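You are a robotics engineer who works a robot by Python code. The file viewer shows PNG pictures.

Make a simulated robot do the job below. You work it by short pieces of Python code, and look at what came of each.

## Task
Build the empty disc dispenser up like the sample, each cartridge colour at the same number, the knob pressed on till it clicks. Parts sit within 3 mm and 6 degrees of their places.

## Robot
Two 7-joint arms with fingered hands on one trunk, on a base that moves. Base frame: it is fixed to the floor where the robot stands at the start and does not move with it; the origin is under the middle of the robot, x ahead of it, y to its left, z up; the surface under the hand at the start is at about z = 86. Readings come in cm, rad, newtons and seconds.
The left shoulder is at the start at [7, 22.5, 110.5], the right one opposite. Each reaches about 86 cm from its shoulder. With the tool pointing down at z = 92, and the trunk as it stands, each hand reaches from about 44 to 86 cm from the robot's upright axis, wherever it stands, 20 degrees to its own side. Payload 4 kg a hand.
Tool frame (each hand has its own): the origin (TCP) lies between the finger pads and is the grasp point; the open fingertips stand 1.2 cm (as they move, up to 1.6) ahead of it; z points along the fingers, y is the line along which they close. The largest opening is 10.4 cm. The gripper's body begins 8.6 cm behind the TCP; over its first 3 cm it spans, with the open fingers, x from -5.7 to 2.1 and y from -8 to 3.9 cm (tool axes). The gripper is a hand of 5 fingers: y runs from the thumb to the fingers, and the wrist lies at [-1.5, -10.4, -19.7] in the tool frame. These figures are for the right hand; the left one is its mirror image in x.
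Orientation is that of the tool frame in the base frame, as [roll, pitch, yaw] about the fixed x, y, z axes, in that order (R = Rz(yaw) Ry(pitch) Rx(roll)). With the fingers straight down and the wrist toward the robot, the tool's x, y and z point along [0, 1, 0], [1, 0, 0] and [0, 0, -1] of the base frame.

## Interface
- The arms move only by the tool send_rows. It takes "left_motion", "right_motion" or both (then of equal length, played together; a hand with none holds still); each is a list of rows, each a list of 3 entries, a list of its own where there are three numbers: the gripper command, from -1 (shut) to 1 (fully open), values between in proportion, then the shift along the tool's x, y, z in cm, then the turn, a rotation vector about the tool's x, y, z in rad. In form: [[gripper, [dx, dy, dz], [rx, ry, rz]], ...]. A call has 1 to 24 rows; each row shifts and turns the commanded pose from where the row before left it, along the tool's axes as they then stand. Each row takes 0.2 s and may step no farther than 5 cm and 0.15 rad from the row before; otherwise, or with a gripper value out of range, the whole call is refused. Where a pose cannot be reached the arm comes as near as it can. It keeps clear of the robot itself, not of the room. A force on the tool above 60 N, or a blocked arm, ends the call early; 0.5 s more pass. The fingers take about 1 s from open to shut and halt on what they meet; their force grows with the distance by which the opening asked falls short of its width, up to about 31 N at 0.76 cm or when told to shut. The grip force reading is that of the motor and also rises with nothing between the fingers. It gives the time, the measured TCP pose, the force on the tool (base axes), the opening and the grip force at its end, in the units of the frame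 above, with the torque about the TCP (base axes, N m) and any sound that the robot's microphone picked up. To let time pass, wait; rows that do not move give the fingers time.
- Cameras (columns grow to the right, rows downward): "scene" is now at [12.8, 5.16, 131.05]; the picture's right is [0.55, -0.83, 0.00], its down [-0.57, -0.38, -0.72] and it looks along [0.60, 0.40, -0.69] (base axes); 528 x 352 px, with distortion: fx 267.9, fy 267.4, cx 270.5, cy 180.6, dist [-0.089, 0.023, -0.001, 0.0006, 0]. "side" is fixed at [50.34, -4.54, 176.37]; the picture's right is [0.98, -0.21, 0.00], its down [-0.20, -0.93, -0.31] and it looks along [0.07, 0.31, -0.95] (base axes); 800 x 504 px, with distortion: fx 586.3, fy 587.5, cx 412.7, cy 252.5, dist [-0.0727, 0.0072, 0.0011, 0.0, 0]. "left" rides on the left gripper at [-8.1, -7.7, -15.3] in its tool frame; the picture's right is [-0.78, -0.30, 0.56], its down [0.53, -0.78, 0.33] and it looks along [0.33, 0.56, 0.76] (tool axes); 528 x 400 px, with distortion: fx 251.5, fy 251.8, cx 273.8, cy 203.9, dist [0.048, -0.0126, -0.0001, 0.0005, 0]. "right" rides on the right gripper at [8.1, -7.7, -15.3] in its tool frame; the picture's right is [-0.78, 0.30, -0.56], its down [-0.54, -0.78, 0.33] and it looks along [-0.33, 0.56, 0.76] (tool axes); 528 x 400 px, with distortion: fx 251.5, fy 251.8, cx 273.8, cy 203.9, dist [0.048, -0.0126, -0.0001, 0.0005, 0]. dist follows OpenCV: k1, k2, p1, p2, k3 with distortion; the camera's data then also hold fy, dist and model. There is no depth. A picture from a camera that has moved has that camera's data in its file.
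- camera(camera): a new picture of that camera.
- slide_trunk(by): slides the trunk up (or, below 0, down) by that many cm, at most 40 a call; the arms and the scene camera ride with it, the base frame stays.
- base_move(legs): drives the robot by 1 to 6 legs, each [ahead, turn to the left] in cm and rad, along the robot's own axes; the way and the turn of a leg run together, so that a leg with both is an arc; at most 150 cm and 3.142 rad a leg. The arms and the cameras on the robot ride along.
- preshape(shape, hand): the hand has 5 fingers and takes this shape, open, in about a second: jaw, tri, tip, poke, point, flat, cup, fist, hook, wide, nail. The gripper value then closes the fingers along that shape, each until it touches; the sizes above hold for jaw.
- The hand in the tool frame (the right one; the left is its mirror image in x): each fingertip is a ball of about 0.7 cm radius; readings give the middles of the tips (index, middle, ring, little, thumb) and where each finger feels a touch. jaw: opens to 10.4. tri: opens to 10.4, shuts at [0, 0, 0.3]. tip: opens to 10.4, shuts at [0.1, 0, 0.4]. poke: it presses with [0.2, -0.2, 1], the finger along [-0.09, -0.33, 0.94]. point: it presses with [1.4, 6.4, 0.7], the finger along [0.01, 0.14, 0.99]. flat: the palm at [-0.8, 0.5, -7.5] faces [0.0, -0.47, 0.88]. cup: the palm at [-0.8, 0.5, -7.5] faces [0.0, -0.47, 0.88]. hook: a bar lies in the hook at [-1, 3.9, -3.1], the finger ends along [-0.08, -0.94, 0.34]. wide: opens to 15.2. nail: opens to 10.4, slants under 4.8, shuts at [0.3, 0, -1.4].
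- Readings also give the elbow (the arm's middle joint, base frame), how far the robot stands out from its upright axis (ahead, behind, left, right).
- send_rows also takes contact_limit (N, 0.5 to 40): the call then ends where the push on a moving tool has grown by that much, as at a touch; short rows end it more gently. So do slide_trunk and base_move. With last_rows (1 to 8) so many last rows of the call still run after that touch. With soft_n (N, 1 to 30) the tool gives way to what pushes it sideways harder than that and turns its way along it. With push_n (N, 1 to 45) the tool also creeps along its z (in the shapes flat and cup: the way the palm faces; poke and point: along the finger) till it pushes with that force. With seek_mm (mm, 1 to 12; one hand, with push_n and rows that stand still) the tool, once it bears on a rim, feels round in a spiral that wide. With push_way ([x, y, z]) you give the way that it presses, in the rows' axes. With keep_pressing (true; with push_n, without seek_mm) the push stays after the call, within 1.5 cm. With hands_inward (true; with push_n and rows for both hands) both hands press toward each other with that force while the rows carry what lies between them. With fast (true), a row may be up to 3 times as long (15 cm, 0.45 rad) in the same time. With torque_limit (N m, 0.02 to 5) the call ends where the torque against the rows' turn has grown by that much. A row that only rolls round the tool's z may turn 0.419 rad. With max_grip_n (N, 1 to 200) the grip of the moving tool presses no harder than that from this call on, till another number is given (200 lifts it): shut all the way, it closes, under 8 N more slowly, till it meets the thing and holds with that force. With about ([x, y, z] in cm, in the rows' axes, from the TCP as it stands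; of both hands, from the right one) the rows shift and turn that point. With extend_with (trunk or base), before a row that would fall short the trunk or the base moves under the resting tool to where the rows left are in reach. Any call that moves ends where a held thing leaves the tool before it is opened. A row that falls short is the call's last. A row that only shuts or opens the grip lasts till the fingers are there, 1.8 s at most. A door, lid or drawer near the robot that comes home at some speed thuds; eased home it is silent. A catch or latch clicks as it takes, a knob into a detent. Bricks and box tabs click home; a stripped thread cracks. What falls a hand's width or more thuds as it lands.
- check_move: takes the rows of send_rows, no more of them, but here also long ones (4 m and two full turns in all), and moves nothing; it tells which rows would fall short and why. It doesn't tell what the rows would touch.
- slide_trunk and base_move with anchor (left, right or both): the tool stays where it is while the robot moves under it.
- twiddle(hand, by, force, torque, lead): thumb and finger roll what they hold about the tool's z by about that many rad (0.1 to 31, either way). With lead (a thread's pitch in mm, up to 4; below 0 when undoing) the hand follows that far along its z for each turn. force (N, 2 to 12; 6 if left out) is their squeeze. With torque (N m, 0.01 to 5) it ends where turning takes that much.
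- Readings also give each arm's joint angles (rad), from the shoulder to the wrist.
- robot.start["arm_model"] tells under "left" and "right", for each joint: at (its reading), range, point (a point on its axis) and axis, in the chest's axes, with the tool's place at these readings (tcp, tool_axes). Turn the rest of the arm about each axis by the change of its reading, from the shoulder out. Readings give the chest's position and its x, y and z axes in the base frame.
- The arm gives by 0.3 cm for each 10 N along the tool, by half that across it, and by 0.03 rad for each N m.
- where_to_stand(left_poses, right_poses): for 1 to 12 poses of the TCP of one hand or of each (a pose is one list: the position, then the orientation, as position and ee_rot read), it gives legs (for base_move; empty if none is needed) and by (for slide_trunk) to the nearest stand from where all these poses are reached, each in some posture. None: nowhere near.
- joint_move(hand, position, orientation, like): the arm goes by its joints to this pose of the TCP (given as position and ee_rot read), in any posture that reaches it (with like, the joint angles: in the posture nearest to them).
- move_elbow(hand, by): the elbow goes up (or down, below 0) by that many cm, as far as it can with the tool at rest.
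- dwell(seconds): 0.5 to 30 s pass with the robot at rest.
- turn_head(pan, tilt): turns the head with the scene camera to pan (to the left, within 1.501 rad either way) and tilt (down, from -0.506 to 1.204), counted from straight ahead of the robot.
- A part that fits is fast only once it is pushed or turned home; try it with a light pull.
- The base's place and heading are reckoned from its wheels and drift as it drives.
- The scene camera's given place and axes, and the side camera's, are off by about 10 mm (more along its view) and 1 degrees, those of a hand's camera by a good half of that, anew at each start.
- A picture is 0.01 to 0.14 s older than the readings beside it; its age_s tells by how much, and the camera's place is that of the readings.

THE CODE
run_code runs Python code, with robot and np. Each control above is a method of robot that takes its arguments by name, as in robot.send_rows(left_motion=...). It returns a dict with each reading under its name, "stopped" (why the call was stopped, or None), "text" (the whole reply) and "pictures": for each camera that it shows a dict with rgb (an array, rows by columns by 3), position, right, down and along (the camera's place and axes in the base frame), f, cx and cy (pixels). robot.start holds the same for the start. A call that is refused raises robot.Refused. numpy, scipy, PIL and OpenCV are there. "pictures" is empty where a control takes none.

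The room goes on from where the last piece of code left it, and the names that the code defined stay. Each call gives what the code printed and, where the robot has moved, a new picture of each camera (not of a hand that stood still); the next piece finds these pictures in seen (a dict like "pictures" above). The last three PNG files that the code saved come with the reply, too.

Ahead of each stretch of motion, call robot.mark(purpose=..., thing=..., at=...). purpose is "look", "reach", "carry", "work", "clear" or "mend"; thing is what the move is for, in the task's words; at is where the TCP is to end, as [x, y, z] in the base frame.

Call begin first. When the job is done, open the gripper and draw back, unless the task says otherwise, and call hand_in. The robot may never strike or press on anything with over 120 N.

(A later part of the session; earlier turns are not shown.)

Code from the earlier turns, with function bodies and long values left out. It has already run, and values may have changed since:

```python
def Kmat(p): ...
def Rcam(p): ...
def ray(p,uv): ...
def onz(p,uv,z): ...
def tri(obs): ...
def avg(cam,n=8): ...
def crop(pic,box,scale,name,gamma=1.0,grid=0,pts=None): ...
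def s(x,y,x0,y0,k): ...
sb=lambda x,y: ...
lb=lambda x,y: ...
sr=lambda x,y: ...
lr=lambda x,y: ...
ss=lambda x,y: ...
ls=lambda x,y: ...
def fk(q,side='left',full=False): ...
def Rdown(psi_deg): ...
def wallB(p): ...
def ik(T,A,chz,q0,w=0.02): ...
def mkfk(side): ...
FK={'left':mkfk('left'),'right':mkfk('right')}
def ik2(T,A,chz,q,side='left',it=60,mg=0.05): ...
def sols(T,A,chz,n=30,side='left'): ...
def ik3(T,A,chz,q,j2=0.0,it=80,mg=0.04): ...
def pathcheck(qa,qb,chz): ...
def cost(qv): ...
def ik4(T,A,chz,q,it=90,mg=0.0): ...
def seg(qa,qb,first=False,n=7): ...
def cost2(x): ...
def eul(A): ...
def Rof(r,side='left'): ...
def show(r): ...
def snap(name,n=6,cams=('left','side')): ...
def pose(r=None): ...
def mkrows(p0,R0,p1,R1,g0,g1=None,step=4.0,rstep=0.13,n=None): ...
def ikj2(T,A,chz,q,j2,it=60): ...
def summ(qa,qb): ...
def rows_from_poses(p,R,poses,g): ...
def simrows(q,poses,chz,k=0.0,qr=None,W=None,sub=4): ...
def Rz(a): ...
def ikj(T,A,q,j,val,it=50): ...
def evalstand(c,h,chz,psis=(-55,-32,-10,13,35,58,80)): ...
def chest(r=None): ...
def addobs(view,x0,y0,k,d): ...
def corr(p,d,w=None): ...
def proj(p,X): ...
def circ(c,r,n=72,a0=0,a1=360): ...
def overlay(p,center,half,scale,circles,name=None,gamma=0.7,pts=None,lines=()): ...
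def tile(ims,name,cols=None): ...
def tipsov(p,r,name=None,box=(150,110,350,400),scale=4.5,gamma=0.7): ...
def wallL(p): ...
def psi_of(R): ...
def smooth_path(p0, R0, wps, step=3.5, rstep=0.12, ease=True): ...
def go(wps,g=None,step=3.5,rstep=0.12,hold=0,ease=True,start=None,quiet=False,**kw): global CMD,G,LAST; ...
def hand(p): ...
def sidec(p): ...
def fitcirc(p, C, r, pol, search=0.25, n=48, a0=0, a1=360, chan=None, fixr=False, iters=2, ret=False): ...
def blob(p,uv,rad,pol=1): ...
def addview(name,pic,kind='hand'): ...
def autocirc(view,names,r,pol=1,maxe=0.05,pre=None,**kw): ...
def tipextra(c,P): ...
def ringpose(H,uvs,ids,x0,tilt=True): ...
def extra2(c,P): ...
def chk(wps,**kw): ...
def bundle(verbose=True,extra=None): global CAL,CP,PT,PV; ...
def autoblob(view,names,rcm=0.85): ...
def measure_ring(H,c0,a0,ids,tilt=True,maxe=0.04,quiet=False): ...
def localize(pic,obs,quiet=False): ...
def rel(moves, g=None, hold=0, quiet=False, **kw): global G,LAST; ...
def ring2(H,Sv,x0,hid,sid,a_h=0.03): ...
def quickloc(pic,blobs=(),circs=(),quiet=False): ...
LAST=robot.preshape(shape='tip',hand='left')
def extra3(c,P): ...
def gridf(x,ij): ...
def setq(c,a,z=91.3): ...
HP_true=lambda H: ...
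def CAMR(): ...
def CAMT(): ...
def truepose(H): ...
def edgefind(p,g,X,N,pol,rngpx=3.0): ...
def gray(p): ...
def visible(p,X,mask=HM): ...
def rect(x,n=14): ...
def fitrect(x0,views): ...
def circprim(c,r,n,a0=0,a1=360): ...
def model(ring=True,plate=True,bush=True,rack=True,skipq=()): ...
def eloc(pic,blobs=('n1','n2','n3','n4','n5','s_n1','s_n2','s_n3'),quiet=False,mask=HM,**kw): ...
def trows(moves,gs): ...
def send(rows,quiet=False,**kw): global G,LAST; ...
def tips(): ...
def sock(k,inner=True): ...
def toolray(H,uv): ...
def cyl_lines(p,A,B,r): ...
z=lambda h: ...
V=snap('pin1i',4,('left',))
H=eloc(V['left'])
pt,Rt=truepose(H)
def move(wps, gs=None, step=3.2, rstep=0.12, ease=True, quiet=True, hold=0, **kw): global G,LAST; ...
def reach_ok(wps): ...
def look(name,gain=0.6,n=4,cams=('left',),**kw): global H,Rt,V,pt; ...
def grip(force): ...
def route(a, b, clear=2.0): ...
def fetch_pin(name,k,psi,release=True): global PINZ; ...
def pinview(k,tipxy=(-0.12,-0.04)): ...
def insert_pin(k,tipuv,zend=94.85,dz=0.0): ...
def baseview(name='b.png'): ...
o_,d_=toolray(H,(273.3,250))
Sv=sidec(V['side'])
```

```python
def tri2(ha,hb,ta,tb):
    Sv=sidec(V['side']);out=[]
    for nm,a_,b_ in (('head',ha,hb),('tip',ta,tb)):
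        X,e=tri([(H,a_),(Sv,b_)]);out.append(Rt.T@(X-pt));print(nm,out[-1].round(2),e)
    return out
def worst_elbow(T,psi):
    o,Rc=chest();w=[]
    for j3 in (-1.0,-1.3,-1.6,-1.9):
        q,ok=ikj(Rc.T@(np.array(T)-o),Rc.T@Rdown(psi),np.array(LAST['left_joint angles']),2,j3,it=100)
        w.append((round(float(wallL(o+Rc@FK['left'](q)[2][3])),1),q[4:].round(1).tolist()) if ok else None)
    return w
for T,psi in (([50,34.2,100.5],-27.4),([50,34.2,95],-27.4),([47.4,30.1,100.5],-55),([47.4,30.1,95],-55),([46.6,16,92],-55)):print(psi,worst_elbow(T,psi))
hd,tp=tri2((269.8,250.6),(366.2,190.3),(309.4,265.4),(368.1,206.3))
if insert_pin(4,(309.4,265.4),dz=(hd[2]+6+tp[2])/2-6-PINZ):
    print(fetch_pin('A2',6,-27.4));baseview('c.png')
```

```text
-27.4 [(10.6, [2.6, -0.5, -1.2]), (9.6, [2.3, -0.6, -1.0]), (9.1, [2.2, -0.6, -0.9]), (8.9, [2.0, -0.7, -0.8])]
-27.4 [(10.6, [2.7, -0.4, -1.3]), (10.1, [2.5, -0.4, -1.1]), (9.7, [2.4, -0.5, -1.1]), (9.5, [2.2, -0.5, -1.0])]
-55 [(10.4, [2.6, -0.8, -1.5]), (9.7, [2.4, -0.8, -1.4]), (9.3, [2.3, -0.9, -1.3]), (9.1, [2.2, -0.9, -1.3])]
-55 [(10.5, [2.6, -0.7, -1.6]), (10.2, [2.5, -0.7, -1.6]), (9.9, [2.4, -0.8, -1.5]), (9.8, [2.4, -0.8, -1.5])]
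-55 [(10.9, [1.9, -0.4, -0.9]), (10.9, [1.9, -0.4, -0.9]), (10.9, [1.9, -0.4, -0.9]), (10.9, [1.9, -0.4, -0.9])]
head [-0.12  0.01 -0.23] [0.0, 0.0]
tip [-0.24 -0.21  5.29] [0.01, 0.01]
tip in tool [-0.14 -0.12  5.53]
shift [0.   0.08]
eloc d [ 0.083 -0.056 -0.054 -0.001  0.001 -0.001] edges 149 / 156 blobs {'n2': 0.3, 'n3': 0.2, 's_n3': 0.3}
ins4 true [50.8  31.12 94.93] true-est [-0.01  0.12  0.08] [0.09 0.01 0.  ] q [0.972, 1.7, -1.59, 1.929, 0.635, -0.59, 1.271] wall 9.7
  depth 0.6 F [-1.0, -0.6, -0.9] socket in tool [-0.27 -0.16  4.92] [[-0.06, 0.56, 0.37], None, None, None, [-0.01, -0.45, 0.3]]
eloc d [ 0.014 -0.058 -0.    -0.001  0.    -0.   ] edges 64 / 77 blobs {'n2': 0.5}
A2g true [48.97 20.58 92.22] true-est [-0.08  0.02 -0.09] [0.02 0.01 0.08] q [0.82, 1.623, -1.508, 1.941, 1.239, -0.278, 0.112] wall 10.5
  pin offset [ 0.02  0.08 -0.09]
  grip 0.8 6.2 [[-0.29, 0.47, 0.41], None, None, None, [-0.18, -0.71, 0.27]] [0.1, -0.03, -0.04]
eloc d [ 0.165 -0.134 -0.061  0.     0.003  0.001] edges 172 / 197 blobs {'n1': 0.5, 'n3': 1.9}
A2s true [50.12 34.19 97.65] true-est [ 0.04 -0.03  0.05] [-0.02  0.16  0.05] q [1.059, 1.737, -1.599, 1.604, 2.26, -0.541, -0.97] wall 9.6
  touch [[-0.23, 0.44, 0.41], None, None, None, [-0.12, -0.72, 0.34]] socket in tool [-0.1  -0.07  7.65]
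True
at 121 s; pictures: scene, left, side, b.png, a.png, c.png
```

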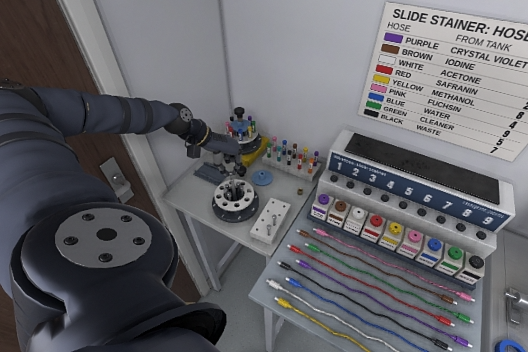

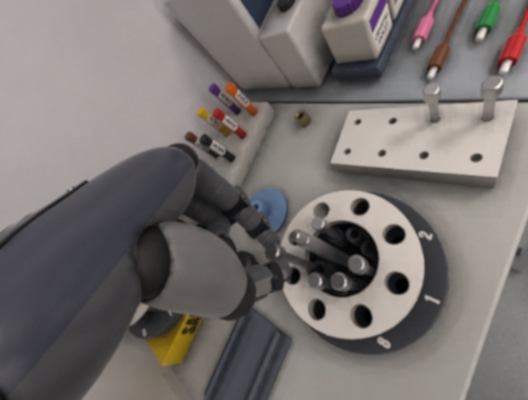

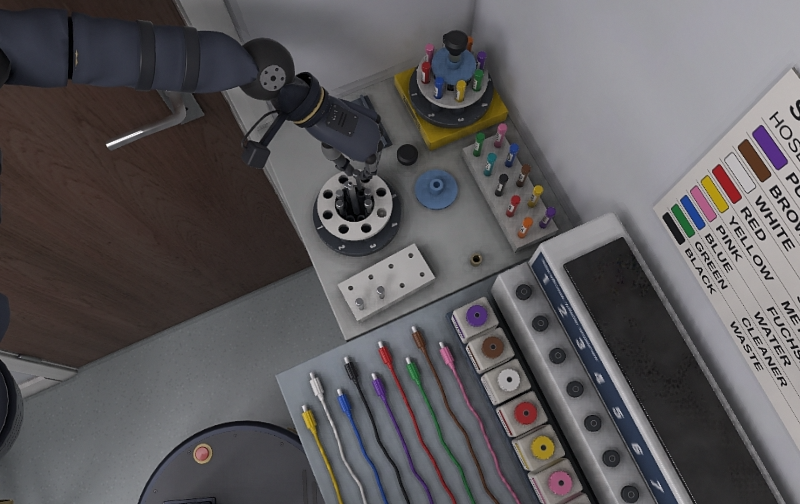

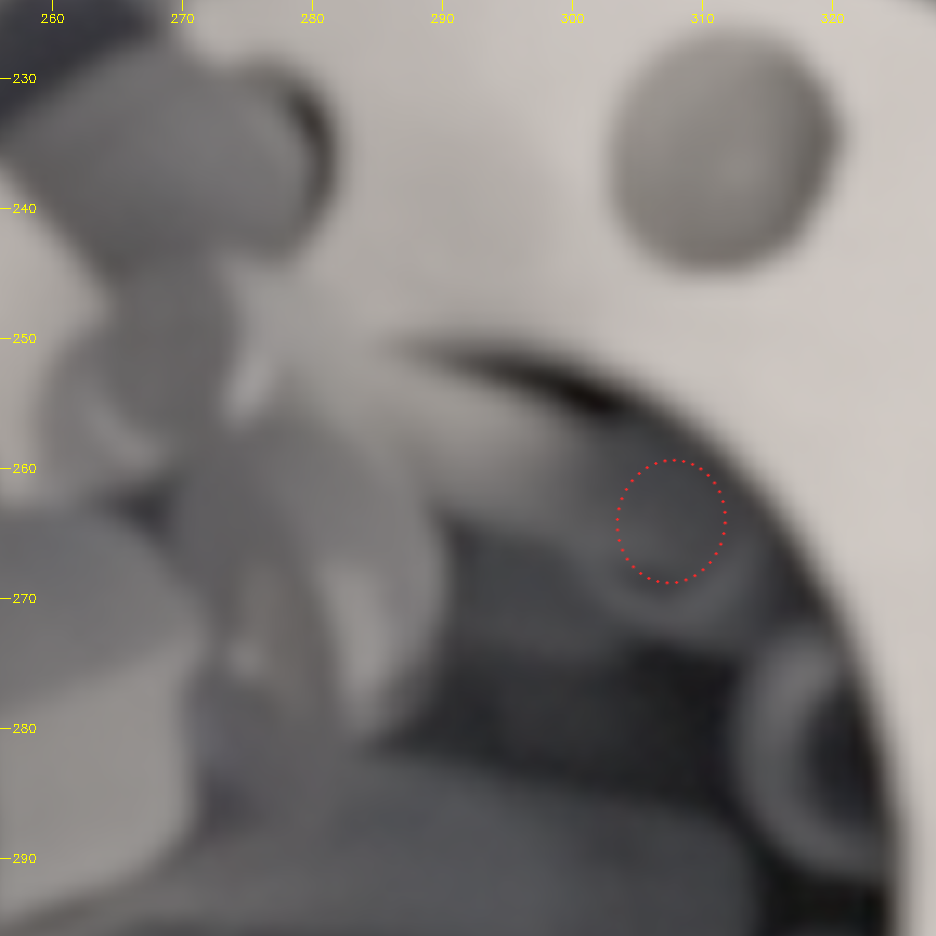

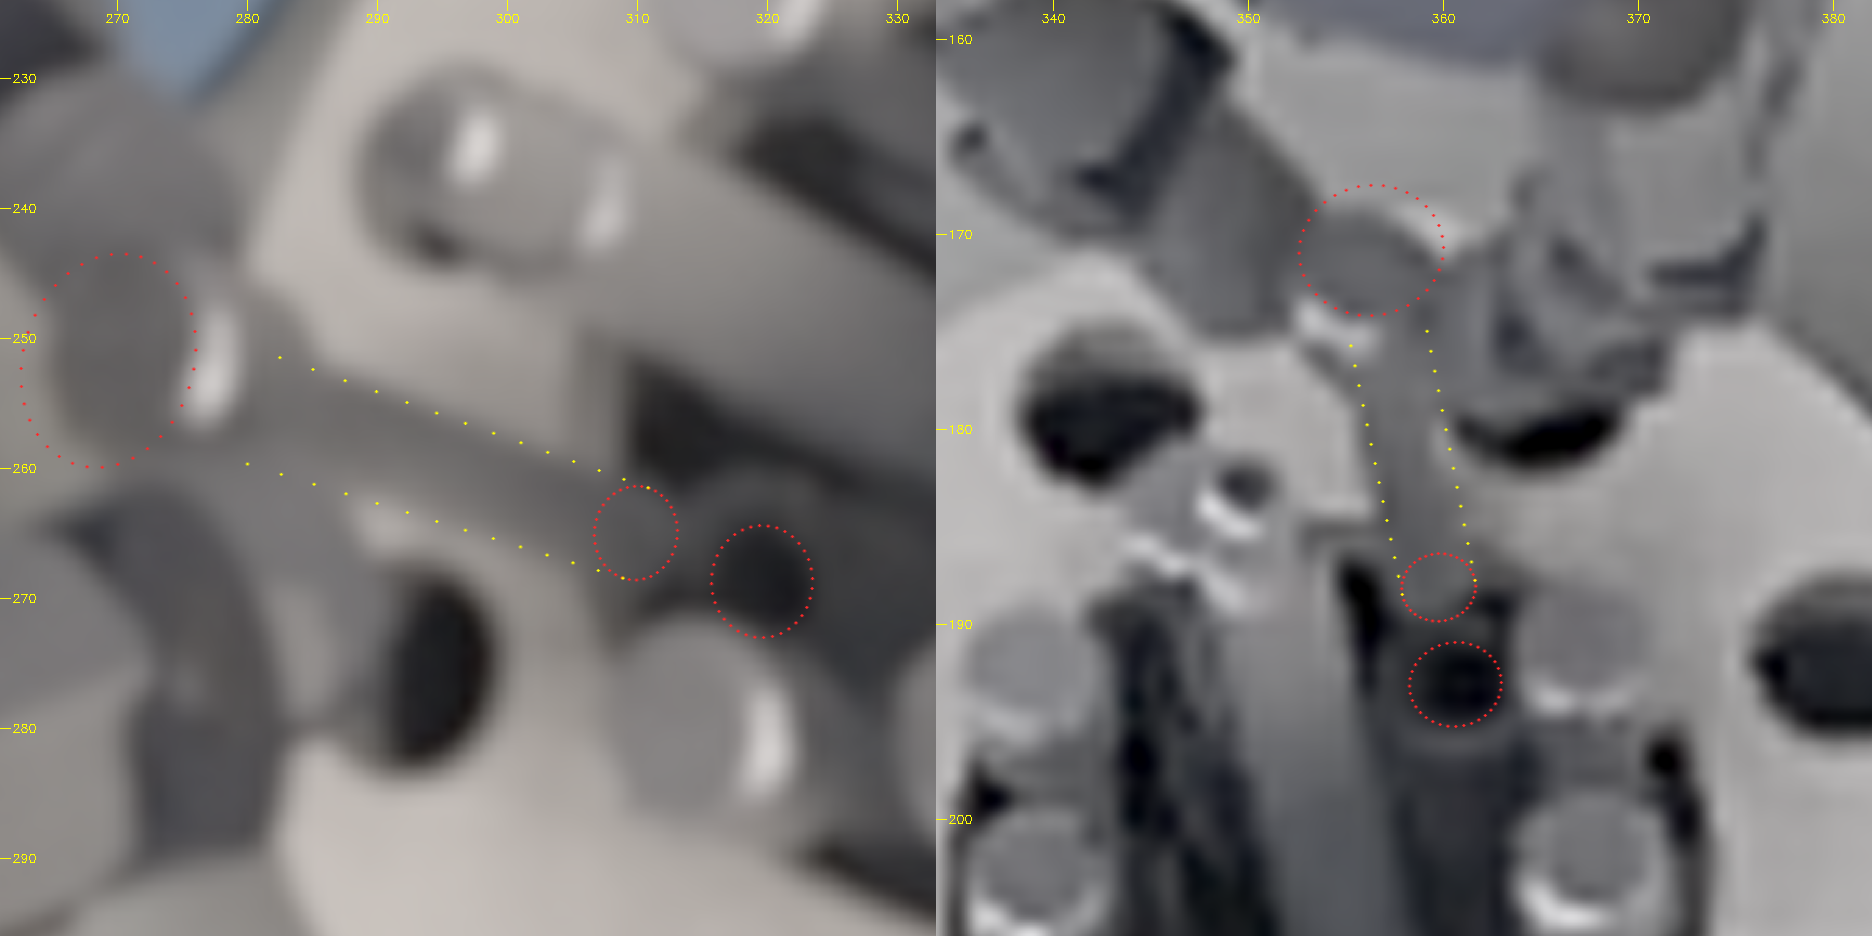

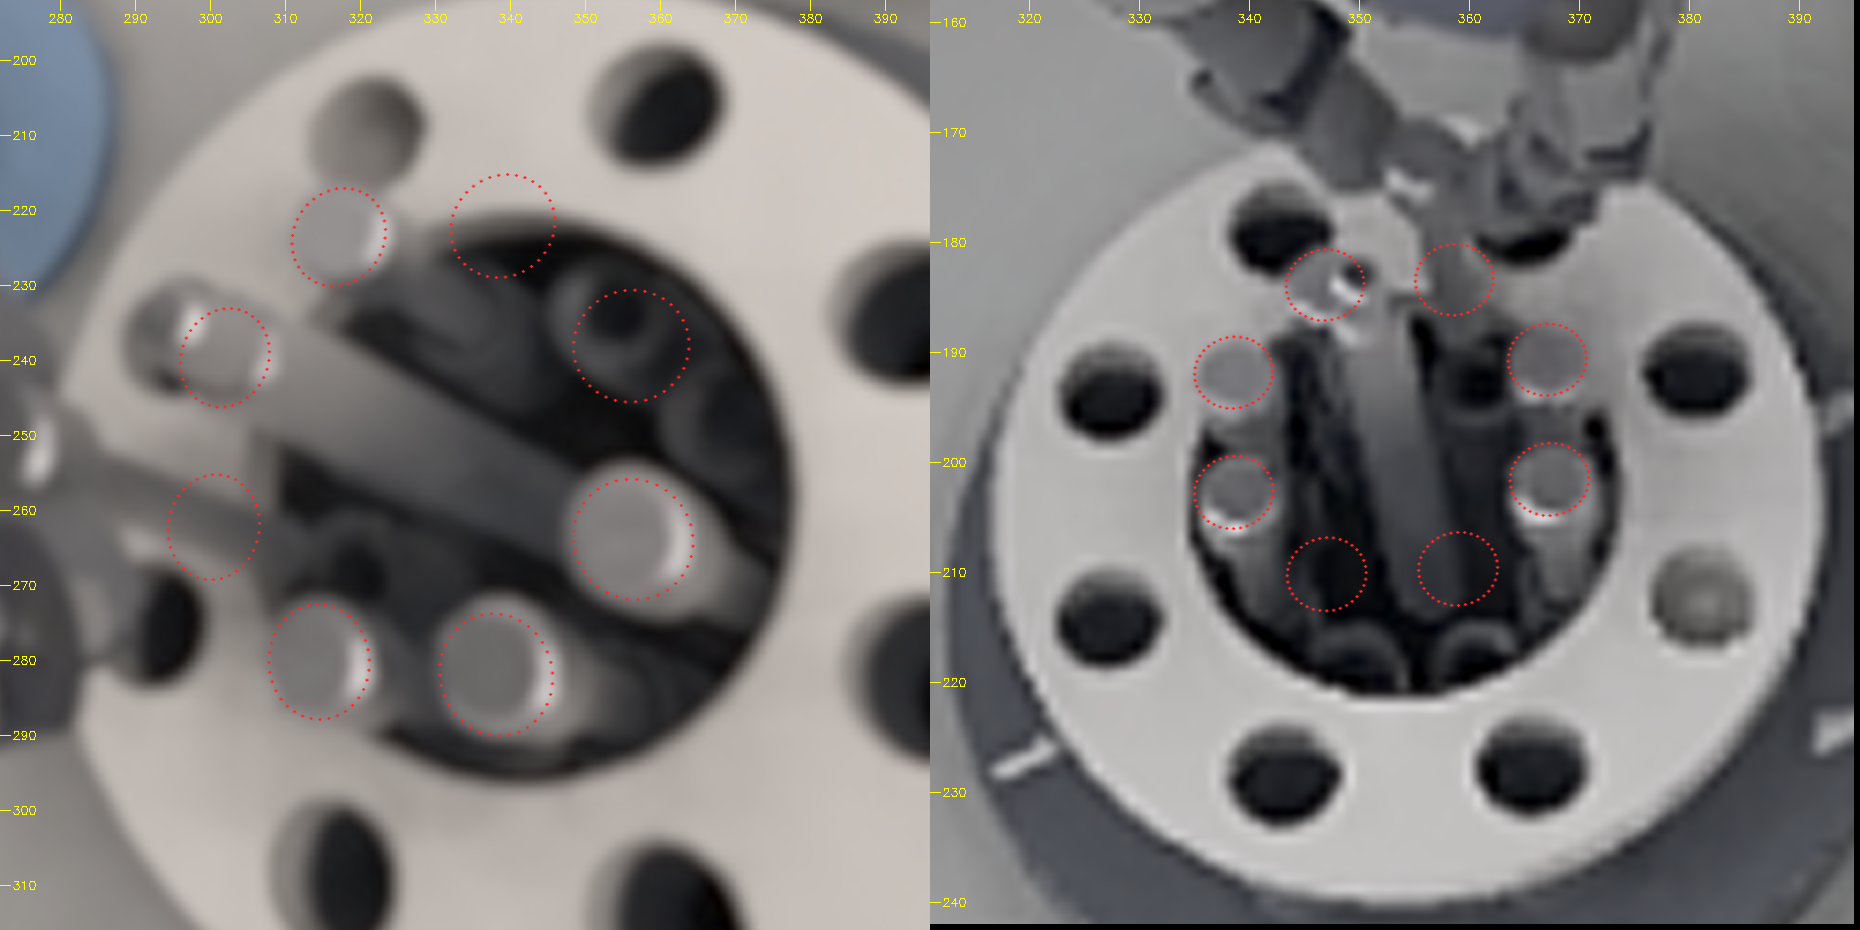

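```python
hd,tp=tri2((271.3,251.5),(356.3,171.7),(310.8,265.3),(359.6,188.4))
if insert_pin(6,(310.8,265.3),dz=hd[2]-PINZ):
    print(fetch_pin('B2',3,-27.4));baseview('c.png')
```

```text
head [-0.15 -0.05 -0.13] [0.0, 0.0]
tip [-0.14 -0.07  5.81] [0.01, 0.01]
tip in tool [-0.13 -0.05  5.87]
shift [-0.02  0.02]
eloc d [ 0.054 -0.211  0.05   0.     0.003  0.002] edges 153 / 178 blobs {'n1': 0.6}
ins6 true [50.14 34.25 94.89] true-est [0.05 0.03 0.04] [-0.02  0.04  0.03] q [1.052, 1.691, -1.665, 1.56, 2.347, -0.485, -1.066] wall 9.7
  depth 0.98 F [0.1, 0.3, -0.3] socket in tool [-0.17 -0.07  4.89] [[-0.23, 0.47, 0.41], None, None, None, [-0.19, -0.75, 0.34]]
eloc d [-0.002 -0.069  0.035  0.001 -0.001  0.001] edges 70 / 72 blobs {'n3': 0.3}
B2g true [50.05 17.28 92.25] true-est [-0.07  0.11 -0.06] [0.02 0.01 0.07] q [0.789, 1.557, -1.447, 1.977, 0.997, -0.349, 0.374] wall 11.2
  pin offset [-0.07  0.11 -0.06]
  grip 0.75 5.9 [[-0.3, 0.46, 0.36], None, None, None, [-0.16, -0.7, 0.19]] [-0.02, 0.01, 0.2]
eloc d [ 0.052 -0.154  0.035 -0.001  0.     0.001] edges 151 / 177 blobs {'n1': 0.5, 'n2': 0.5, 's_n1': 0.4}
B2s true [49.29 29.84 97.66] true-est [-0.03 -0.03  0.06] [0.03 0.15 0.1 ] q [0.963, 1.768, -1.517, 1.773, 2.077, -0.45, -0.744] wall 9.3
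  touch [[-0.2, 0.33, 0.4], None, None, None, [-0.14, -0.69, 0.35]] socket in tool [-0.08 -0.    7.66]
True
at 132 s; pictures: scene, left, side, b.png, a.png, c.png
```

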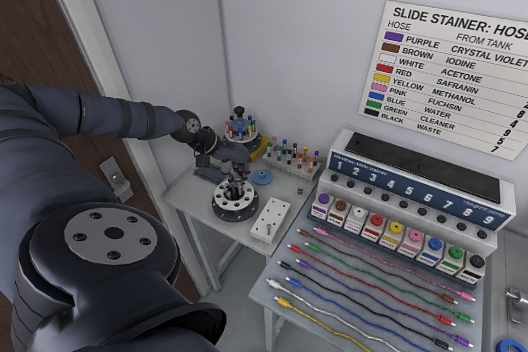

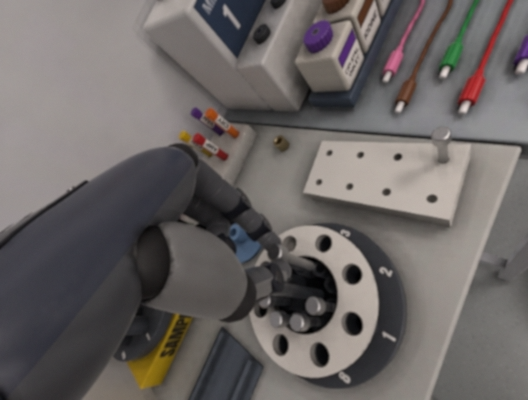

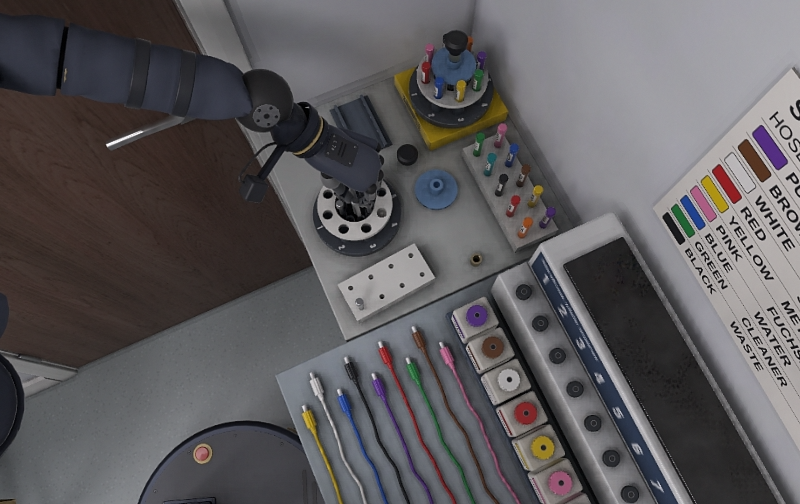

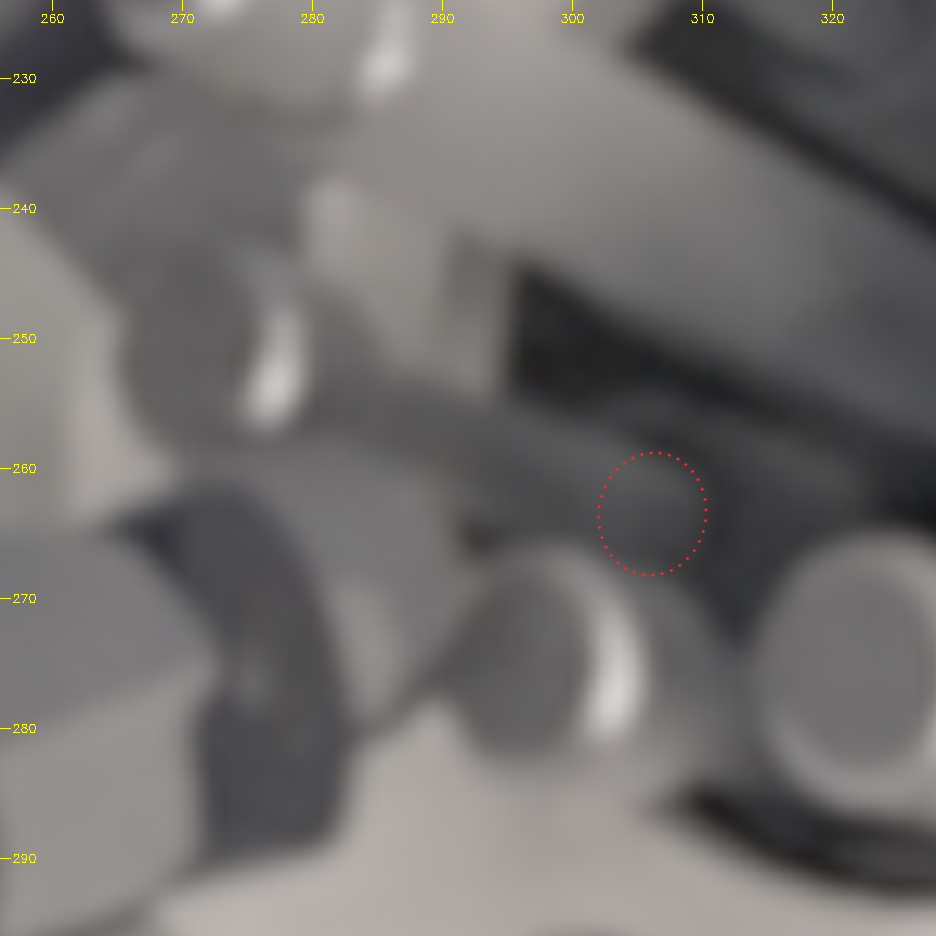

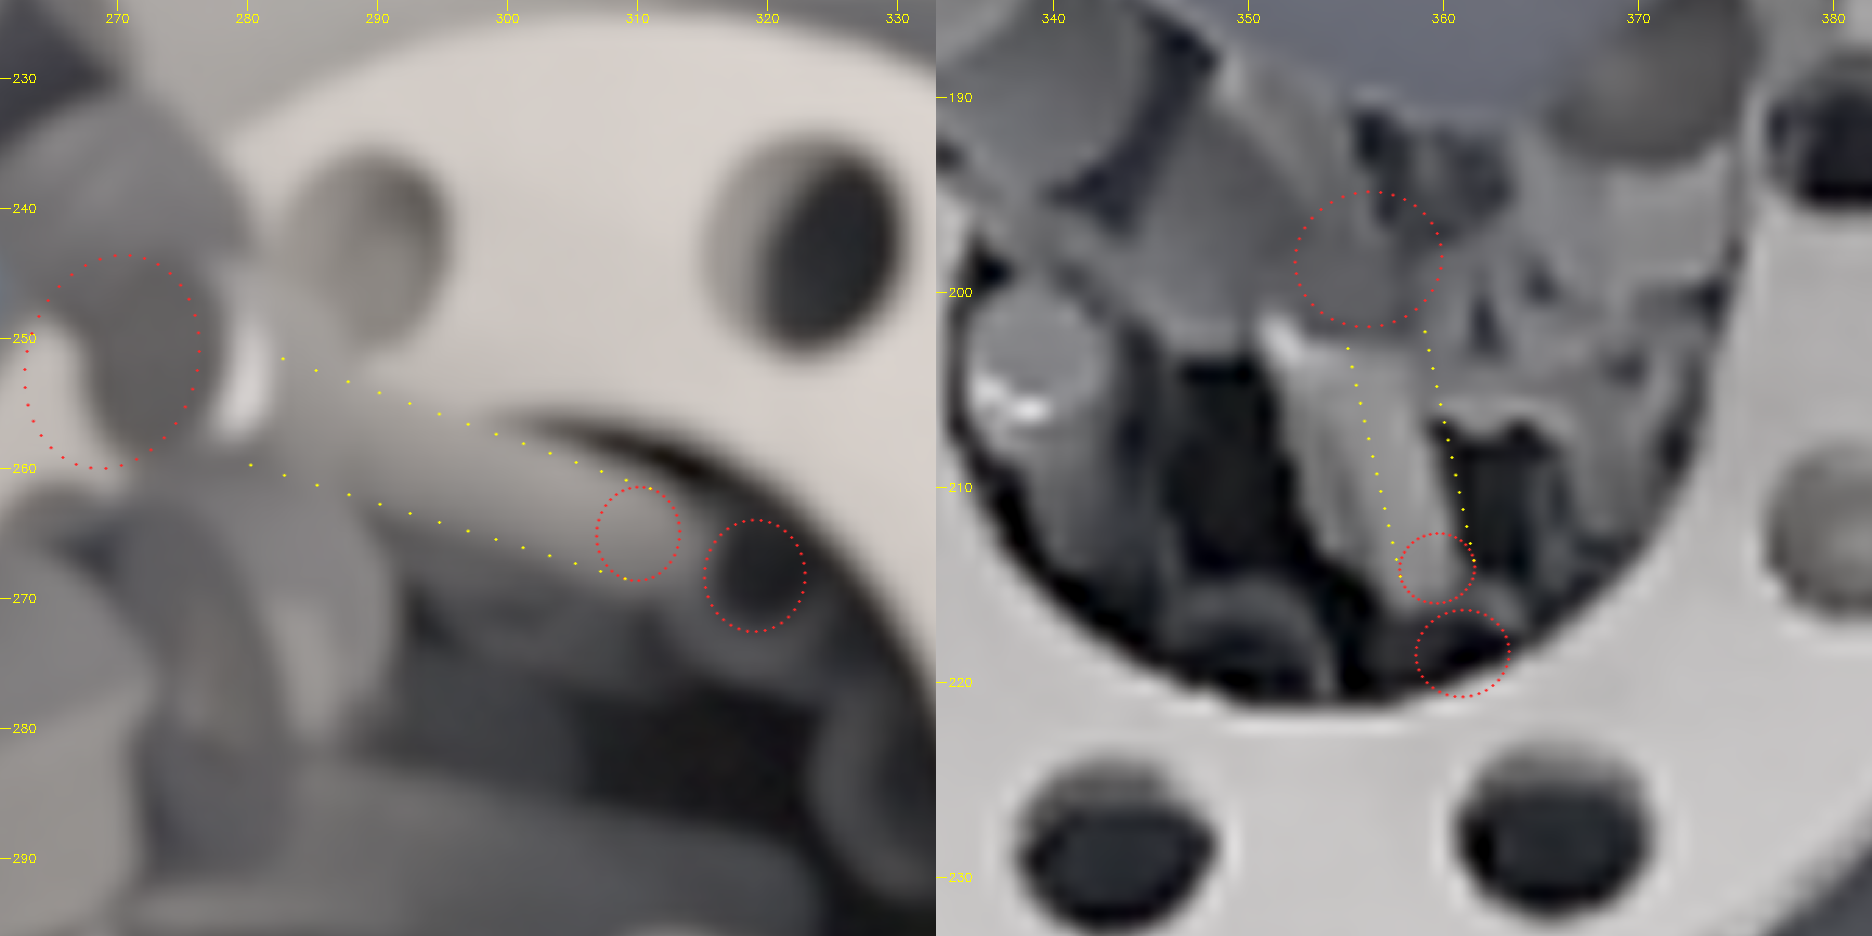

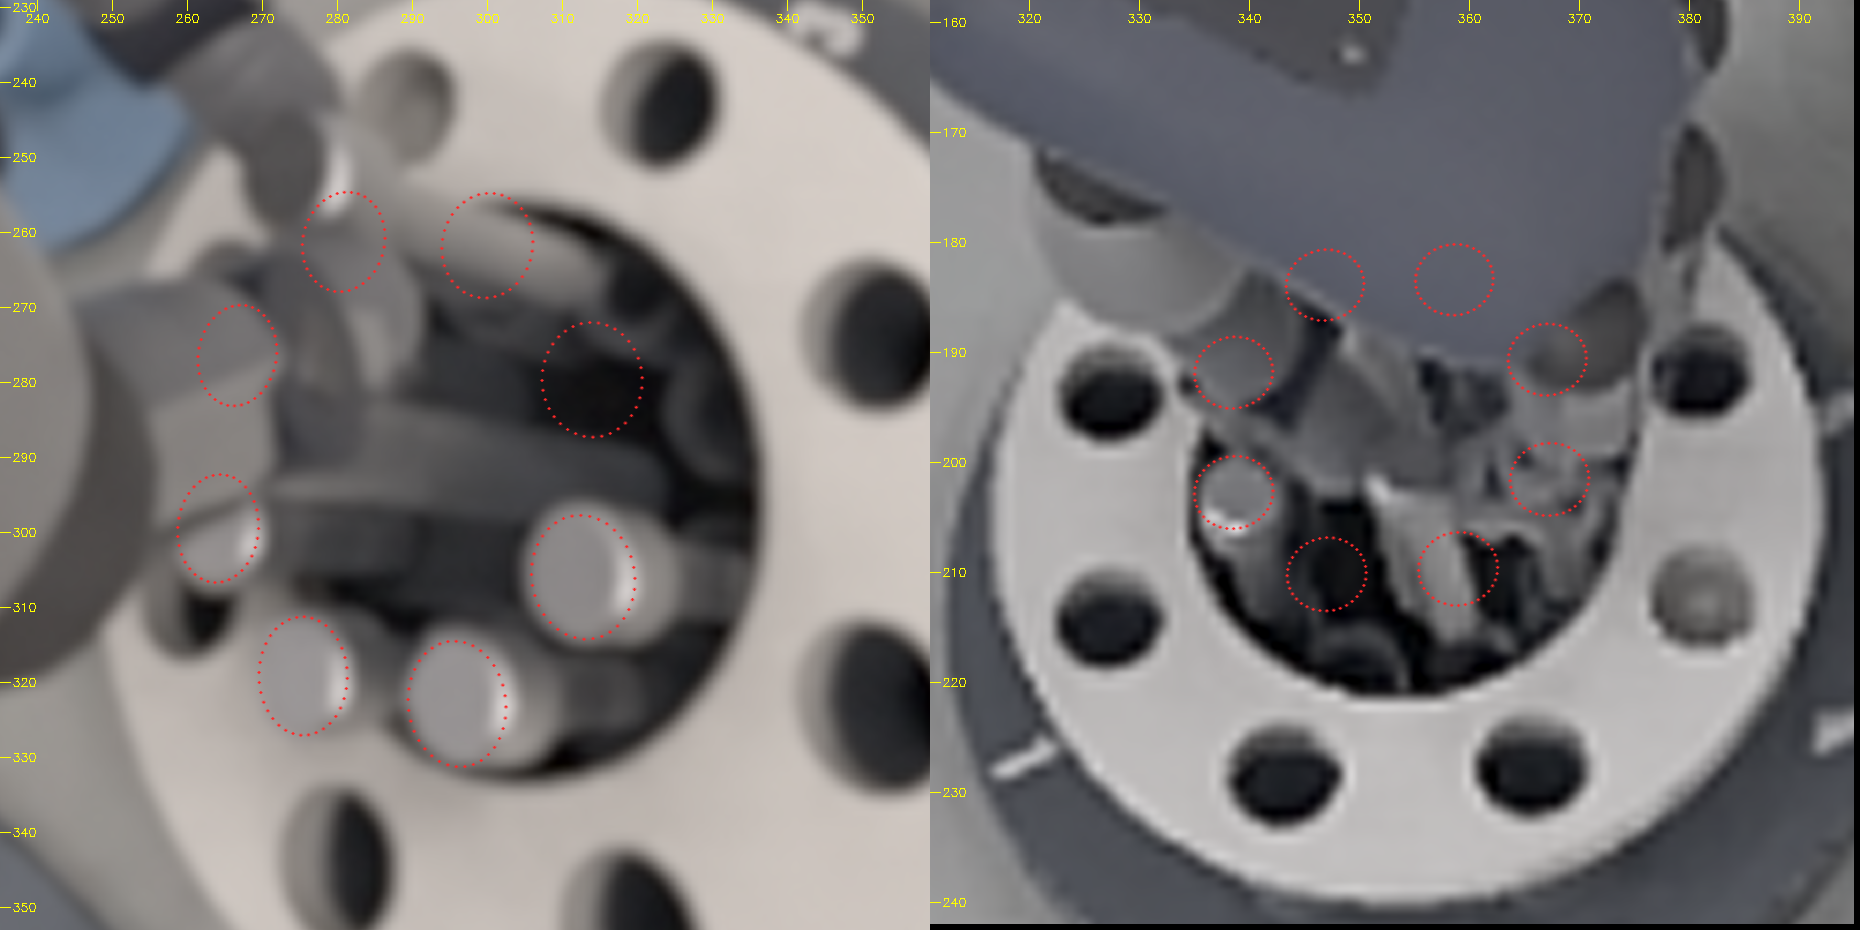

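```python
hd,tp=tri2((273.8,252),(354.7,199.3),(312.5,266),(358.5,215.0))
if insert_pin(3,(312.5,266),dz=np.clip((hd[2]+tp[2]-6)/2,-0.25,0.05)-PINZ):
    print(fetch_pin('B1',2,-57));baseview('c.png')
```

```text
head [-0.32 -0.22 -0.21] [0.04, 0.04]
tip [-0.27 -0.19  5.82] [0.01, 0.01]
tip in tool [-0.27 -0.19  5.8 ]
shift [0.23 0.08]
eloc d [ 0.05  -0.211 -0.018  0.     0.002  0.002] edges 145 / 170 blobs {'n1': 0.6, 'n2': 0.7}
ins3 true [49.55 29.81 94.82] true-est [ 0.02 -0.12 -0.03] [-0.01  0.06  0.03] q [0.951, 1.714, -1.573, 1.726, 2.129, -0.389, -0.813] wall 9.9
  depth 0.98 F [0.2, 0.0, 0.0] socket in tool [-0.17 -0.26  4.83] [[-0.2, 0.43, 0.38], None, None, None, [-0.26, -0.65, 0.29]]
eloc d [ 0.177 -0.161  0.038  0.002  0.002 -0.001] edges 32 / 35 blobs {'n3': 0.2}
B1g true [46.67 16.12 92.2 ] true-est [-0.06  0.06 -0.11] [0.07 0.37 0.09] q [0.869, 1.573, -1.511, 1.915, 1.963, -0.464, -0.963] wall 11.0
  pin offset [ 0.02  0.08 -0.11]
  grip 0.54 5.9 [[-0.18, 0.45, 0.49], None, None, None, [-0.18, -0.58, 0.28]] [0.02, 0.23, 0.32]
eloc d [ 0.062 -0.123  0.021 -0.001  0.002 -0.001] edges 120 / 145 blobs {'n1': 0.7, 's_n3': 0.3}
B1s true [47.65 30.09 97.76] true-est [ 0.1  -0.03  0.16] [0.11 0.23 0.09] q [1.061, 1.7, -1.562, 1.587, 2.377, -0.848, -1.45] wall 9.7
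  touch [[-0.18, 0.38, 0.45], None, None, None, [-0.18, -0.74, 0.35]] socket in tool [-0.17 -0.09  7.76]
True
at 142 s; pictures: scene, left, side, b.png, a.png, c.png
```

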